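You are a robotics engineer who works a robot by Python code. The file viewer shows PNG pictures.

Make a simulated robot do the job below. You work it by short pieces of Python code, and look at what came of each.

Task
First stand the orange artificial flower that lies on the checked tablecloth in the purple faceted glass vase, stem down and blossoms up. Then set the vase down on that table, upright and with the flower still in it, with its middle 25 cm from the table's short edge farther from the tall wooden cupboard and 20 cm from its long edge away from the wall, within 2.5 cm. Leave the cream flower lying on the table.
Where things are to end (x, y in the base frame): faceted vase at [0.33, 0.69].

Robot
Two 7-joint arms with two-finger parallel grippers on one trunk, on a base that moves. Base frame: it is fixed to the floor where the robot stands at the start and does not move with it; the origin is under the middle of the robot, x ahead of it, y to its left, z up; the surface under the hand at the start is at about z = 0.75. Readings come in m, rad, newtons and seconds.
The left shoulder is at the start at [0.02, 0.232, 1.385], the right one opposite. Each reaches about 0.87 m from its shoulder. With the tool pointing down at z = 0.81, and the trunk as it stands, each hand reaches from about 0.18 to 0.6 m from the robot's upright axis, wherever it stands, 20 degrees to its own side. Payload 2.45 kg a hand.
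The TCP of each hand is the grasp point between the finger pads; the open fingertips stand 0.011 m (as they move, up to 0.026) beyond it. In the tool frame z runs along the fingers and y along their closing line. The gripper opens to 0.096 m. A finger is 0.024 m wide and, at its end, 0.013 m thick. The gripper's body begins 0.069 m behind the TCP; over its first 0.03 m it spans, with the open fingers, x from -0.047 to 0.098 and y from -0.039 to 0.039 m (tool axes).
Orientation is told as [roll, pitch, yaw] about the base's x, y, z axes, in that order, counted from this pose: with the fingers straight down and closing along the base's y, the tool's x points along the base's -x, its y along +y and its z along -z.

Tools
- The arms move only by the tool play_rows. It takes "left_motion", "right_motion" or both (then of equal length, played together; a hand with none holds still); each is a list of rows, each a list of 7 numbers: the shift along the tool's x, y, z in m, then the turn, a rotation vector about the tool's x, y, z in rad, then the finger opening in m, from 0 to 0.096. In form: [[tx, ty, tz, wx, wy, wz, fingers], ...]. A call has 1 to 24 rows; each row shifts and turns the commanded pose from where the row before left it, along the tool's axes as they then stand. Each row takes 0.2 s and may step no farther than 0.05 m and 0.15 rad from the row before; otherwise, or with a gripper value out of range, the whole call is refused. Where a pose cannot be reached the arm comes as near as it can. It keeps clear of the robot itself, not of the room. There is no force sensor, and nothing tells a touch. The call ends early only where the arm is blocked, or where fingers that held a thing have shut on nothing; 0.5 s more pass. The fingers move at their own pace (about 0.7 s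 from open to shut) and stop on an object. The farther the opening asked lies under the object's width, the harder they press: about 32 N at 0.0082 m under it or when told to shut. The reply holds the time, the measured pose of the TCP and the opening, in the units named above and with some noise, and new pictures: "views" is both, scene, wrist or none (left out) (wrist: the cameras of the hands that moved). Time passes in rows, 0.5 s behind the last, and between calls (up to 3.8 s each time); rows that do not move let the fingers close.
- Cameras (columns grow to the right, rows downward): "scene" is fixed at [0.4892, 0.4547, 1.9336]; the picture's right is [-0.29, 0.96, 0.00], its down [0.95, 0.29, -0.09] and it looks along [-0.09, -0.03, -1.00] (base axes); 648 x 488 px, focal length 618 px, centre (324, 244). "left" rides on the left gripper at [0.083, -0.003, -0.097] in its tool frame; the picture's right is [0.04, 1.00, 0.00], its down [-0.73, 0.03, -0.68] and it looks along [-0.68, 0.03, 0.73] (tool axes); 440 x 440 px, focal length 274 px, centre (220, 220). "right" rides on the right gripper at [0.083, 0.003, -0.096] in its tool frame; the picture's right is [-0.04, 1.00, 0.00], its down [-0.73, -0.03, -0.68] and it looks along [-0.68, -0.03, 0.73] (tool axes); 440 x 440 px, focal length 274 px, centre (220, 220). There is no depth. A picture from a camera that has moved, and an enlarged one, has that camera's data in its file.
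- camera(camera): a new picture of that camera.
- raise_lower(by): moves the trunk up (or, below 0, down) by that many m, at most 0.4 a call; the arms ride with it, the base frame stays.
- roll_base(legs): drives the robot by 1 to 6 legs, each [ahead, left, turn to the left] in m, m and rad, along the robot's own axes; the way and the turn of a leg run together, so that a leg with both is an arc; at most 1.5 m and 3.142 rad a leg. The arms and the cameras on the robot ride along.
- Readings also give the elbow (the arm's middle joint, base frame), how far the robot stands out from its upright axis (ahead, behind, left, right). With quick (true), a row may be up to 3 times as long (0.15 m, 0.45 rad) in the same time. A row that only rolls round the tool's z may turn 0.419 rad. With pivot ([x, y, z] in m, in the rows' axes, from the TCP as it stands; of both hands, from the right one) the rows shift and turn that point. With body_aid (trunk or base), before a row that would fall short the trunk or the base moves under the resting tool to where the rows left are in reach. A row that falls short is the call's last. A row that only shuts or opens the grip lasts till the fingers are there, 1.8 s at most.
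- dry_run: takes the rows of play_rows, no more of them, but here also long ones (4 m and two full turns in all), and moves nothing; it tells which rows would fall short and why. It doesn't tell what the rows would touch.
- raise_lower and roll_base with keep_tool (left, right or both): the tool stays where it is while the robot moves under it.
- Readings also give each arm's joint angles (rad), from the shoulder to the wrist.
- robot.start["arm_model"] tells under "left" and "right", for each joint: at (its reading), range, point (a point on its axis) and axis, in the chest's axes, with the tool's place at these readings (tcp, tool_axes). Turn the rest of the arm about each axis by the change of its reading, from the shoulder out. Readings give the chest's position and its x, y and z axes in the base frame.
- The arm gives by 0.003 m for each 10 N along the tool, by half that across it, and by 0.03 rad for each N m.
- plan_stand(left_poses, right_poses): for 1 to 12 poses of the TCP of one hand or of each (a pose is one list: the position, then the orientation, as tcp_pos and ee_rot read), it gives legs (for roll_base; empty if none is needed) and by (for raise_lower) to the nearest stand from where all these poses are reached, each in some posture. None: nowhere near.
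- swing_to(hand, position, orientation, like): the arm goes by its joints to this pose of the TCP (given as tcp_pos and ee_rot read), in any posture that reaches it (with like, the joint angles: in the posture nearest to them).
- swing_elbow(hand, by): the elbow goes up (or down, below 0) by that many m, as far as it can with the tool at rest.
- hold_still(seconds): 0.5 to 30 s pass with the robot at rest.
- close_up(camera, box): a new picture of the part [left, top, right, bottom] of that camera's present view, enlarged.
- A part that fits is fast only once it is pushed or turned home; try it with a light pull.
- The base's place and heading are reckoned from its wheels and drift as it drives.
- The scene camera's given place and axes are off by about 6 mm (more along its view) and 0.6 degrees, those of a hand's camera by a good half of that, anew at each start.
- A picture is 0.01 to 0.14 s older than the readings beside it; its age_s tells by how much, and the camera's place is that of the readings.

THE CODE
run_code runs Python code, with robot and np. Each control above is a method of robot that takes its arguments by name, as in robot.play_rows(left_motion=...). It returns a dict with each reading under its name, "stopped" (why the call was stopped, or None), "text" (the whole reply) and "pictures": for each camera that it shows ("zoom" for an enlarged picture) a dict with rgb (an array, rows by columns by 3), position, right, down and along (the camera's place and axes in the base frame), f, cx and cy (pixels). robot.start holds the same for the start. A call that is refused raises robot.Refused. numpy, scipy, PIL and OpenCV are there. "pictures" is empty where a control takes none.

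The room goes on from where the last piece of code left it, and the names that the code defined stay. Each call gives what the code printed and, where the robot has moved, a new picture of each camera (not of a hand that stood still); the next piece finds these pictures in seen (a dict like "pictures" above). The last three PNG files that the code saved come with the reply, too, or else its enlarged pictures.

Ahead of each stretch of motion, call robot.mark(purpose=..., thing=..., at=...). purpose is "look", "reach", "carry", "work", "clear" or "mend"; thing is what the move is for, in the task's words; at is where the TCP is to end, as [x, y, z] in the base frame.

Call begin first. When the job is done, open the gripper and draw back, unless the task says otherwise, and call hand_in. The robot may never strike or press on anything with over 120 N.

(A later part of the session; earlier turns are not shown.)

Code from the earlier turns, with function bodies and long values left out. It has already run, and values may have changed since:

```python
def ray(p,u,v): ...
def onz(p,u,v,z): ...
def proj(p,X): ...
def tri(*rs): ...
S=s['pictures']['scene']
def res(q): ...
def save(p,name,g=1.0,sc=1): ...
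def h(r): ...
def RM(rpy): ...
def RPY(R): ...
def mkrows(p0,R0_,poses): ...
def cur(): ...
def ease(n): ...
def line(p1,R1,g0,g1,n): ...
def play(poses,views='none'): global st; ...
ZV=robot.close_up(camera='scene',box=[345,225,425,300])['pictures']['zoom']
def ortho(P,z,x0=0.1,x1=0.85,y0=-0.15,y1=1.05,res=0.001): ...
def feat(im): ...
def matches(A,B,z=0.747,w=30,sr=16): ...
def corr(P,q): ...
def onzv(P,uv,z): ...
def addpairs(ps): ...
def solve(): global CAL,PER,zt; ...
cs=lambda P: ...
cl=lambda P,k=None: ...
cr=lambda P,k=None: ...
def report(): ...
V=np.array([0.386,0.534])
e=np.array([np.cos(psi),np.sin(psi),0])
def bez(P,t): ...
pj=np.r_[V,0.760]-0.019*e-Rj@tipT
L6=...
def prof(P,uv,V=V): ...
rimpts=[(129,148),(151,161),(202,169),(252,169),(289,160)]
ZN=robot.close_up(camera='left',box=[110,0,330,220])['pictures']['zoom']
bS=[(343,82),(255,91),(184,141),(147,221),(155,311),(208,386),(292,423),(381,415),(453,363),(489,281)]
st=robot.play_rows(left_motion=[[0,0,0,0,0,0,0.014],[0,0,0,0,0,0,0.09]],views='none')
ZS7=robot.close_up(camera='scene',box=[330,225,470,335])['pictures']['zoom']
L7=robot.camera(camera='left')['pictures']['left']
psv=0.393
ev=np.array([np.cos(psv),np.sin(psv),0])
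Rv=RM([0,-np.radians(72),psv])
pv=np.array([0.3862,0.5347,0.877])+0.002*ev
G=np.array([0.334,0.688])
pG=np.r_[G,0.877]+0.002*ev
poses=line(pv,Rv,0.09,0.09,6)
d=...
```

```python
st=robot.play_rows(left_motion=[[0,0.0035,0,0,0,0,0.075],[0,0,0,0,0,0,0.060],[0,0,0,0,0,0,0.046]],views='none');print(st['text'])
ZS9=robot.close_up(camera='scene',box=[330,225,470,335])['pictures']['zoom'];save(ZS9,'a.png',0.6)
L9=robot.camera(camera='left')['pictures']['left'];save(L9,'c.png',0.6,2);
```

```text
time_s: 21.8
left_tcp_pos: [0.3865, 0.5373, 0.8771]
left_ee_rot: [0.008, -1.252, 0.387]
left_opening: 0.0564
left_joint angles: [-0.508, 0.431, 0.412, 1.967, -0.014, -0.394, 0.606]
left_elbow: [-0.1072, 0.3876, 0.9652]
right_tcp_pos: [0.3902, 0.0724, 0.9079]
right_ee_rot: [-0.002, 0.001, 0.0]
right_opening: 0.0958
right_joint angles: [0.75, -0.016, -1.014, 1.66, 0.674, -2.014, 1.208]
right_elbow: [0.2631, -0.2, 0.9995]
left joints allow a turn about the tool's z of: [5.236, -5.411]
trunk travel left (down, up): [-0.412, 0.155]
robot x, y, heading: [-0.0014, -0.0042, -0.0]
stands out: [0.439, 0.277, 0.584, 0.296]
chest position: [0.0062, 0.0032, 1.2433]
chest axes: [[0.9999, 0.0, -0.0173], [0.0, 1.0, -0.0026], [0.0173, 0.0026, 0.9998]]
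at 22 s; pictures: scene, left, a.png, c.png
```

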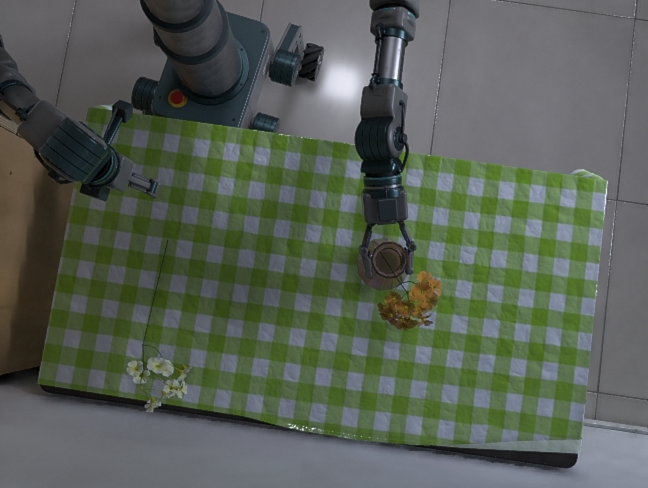

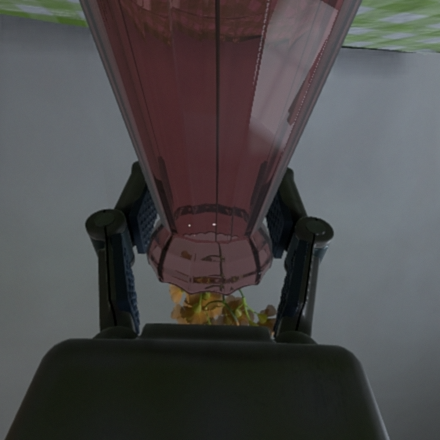

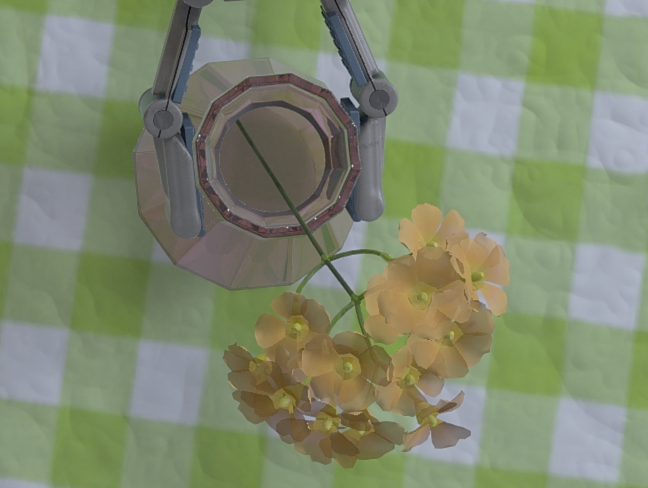

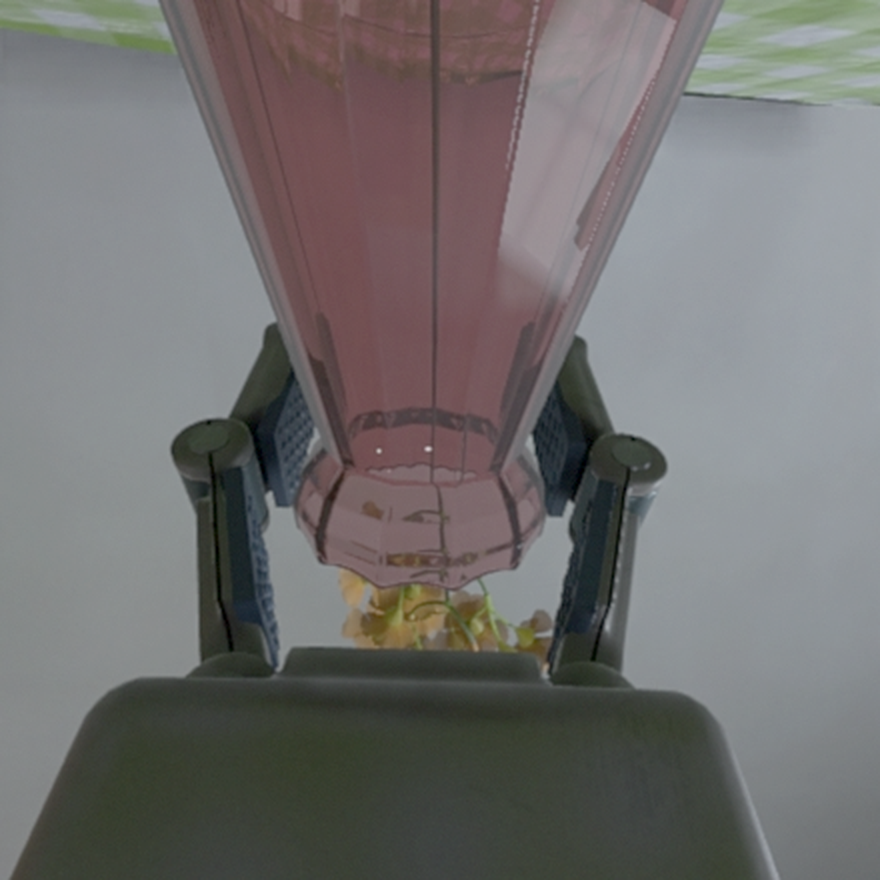

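```python
p,R=cur();pend=p+np.r_[G-[0.3867,0.534],-0.0003]
P=[p,p+[0,0,0.045],pend+[0,0,0.045],pend]
poses=[(bez(P,t),R,0.046) for t in ease(17)]
d=robot.dry_run(left_motion=mkrows(p,R,poses))['text'];print(d,pend)
if d.startswith('every'):
    robot.mark(purpose='carry',thing='purple faceted glass vase',at=[float(x) for x in pend])
    play(poses)
    ZS10=robot.close_up(camera='scene',box=[420,220,560,330])['pictures']['zoom'];save(ZS10,'a.png',0.6)
    L10=robot.camera(camera='left')['pictures']['left'];save(L10,'c.png',0.6,2)
```

```text
every row is in reach [0.3338 0.6913 0.8768]
time_s: 25.3
left_tcp_pos: [0.3347, 0.6914, 0.8754]
left_ee_rot: [0.007, -1.256, 0.388]
left_opening: 0.0564
left_joint angles: [-0.724, 0.757, 0.553, 1.616, 0.248, -0.035, 0.714]
left_elbow: [-0.1199, 0.4827, 1.0542]
right_tcp_pos: [0.3904, 0.0726, 0.9078]
right_ee_rot: [-0.004, 0.001, 0.0]
right_opening: 0.0958
right_joint angles: [0.75, -0.012, -1.012, 1.663, 0.675, -2.016, 1.208]
right_elbow: [0.2646, -0.202, 1.0039]
left joints allow a turn about the tool's z of: [5.76, -5.585]
trunk travel left (down, up): [-0.412, 0.155]
robot x, y, heading: [-0.0014, -0.0042, -0.0]
stands out: [0.44, 0.277, 0.739, 0.294]
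chest position: [0.0062, 0.0037, 1.2436]
chest axes: [[0.9998, 0.0, -0.0175], [0.0, 1.0, -0.0041], [0.0175, 0.0041, 0.9998]]
at 25 s; pictures: scene, left, a.png, c.png
```

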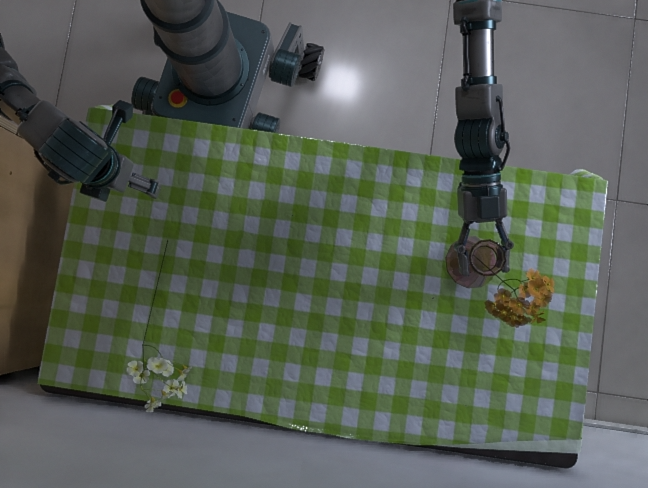

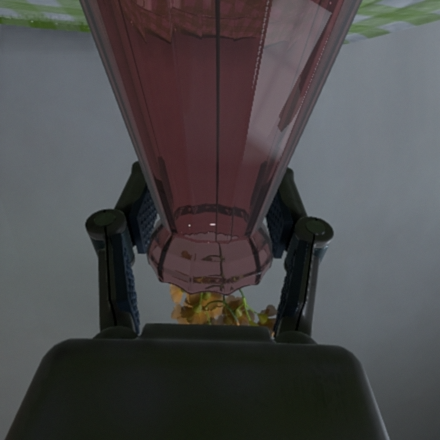

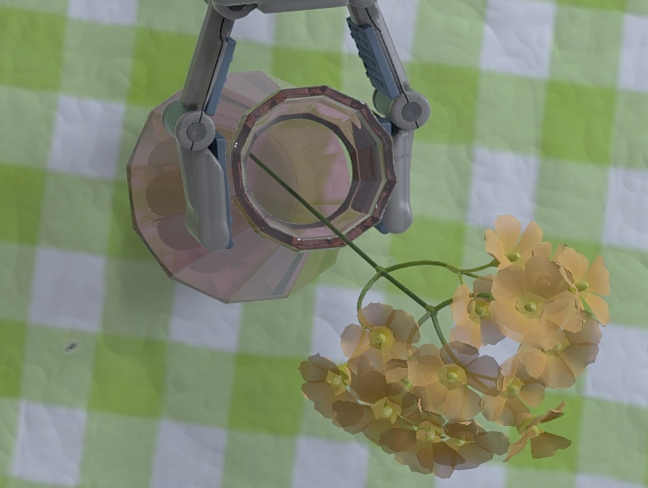

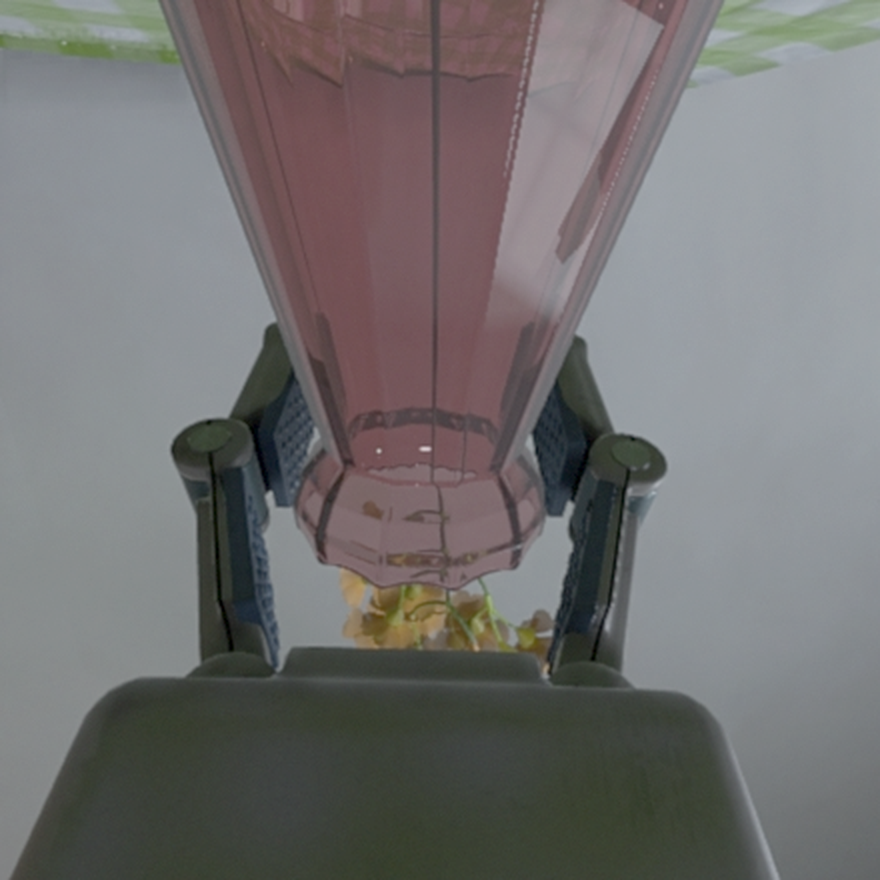

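```python
c1,c2,c3=[onz(cs(S),*uv,zt)[:2] for uv in ((89,108),(607,180),(577,465))]
def dist(q,a,b): u=(b-a)/np.linalg.norm(b-a);w=q-a;return abs(u[0]*w[1]-u[1]*w[0])
q=onz(cs(ZS10),314,168,0.901)[:2];print(q,dist(q,c2,c3),dist(q,c1,c2))
p,R=cur();pb=p-0.11*R[:,2]
poses=[(p,R,0.092)]+line(pb,R,0.092,0.092,7)
d=robot.dry_run(left_motion=mkrows(p,R,poses))['text'];print(d)
if d.startswith('every') and np.linalg.norm(q-[0.33,0.69])<0.012:
    robot.mark(purpose='clear',thing='purple faceted glass vase',at=[float(x) for x in pb])
    play(poses)
    ZS11=robot.close_up(camera='scene',box=[420,220,560,330])['pictures']['zoom'];save(ZS11,'a.png',0.6)
    L11=robot.camera(camera='left')['pictures']['left'];save(L11,'c.png',0.6,2)
    Z12=robot.close_up(camera='scene',box=[110,230,290,440])['pictures']['zoom'];save(Z12,'b.png',0.8)
```

```text
[0.3365 0.6878] 0.24779257279540057 0.19858149950746432
every row is in reach
time_s: 27.7
left_tcp_pos: [0.2371, 0.6495, 0.9093]
left_ee_rot: [0.006, -1.256, 0.391]
left_opening: 0.0915
left_joint angles: [-1.051, 0.565, 0.749, 1.904, 0.258, -0.002, 0.709]
left_elbow: [-0.2097, 0.4342, 1.0907]
right_tcp_pos: [0.3902, 0.0723, 0.9079]
right_ee_rot: [-0.002, 0.001, -0.002]
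right_opening: 0.0958
right_joint angles: [0.752, -0.014, -1.012, 1.66, 0.675, -2.014, 1.206]
right_elbow: [0.2646, -0.202, 1.0039]
left joints allow a turn about the tool's z of: [6.283, -4.887]
trunk travel left (down, up): [-0.412, 0.155]
robot x, y, heading: [-0.0014, -0.0042, -0.0]
stands out: [0.439, 0.277, 0.71, 0.295]
chest position: [0.0056, 0.0027, 1.2441]
chest axes: [[0.9999, -0.0001, -0.0167], [0.0001, 1.0, -0.0031], [0.0167, 0.0031, 0.9999]]
at 28 s; pictures: scene, left, a.png, c.png, b.png
```

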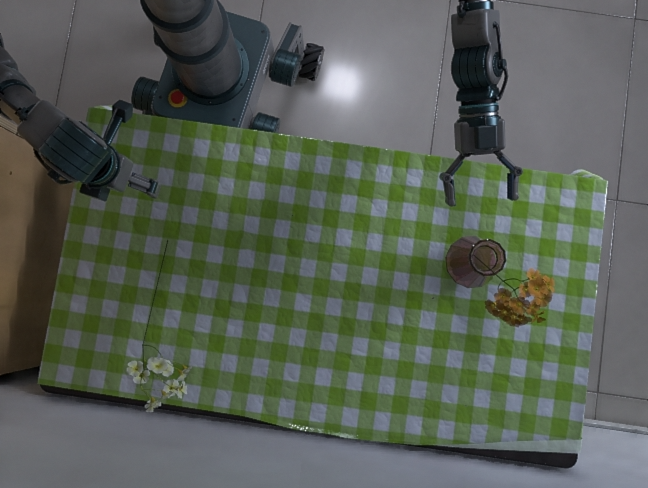

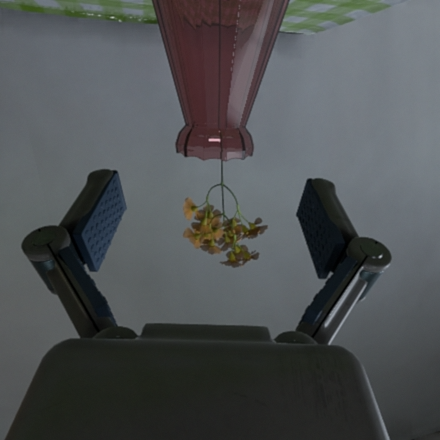

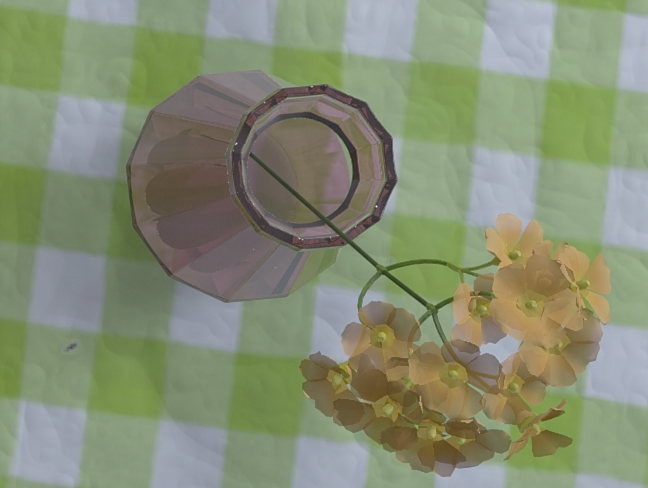

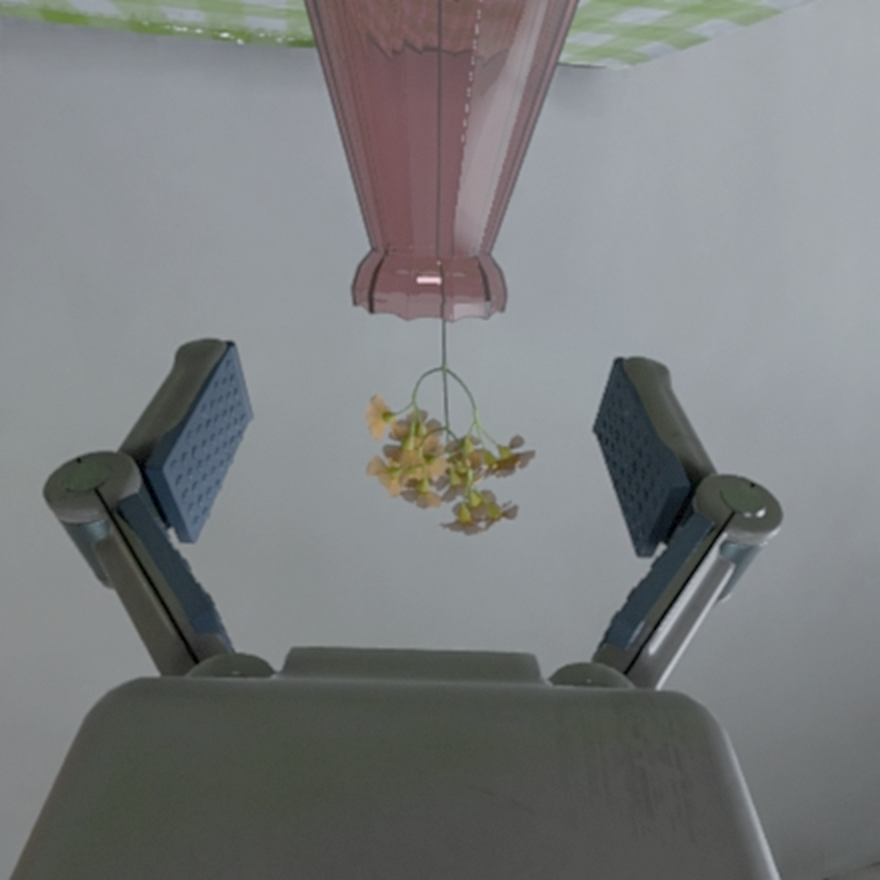

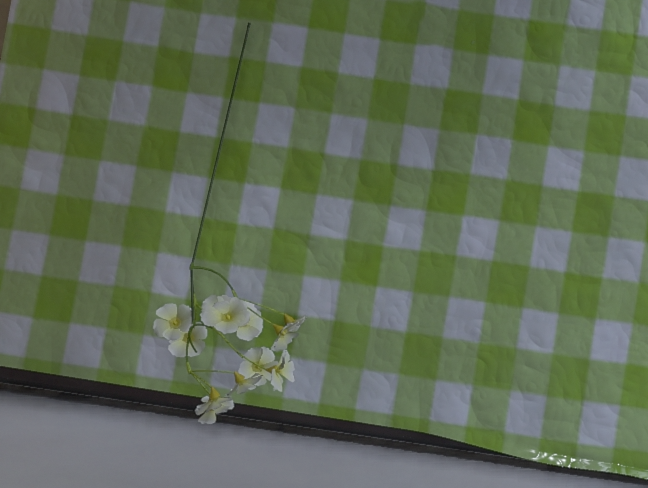

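Request:
hand_in()

```text
Handed in.
```

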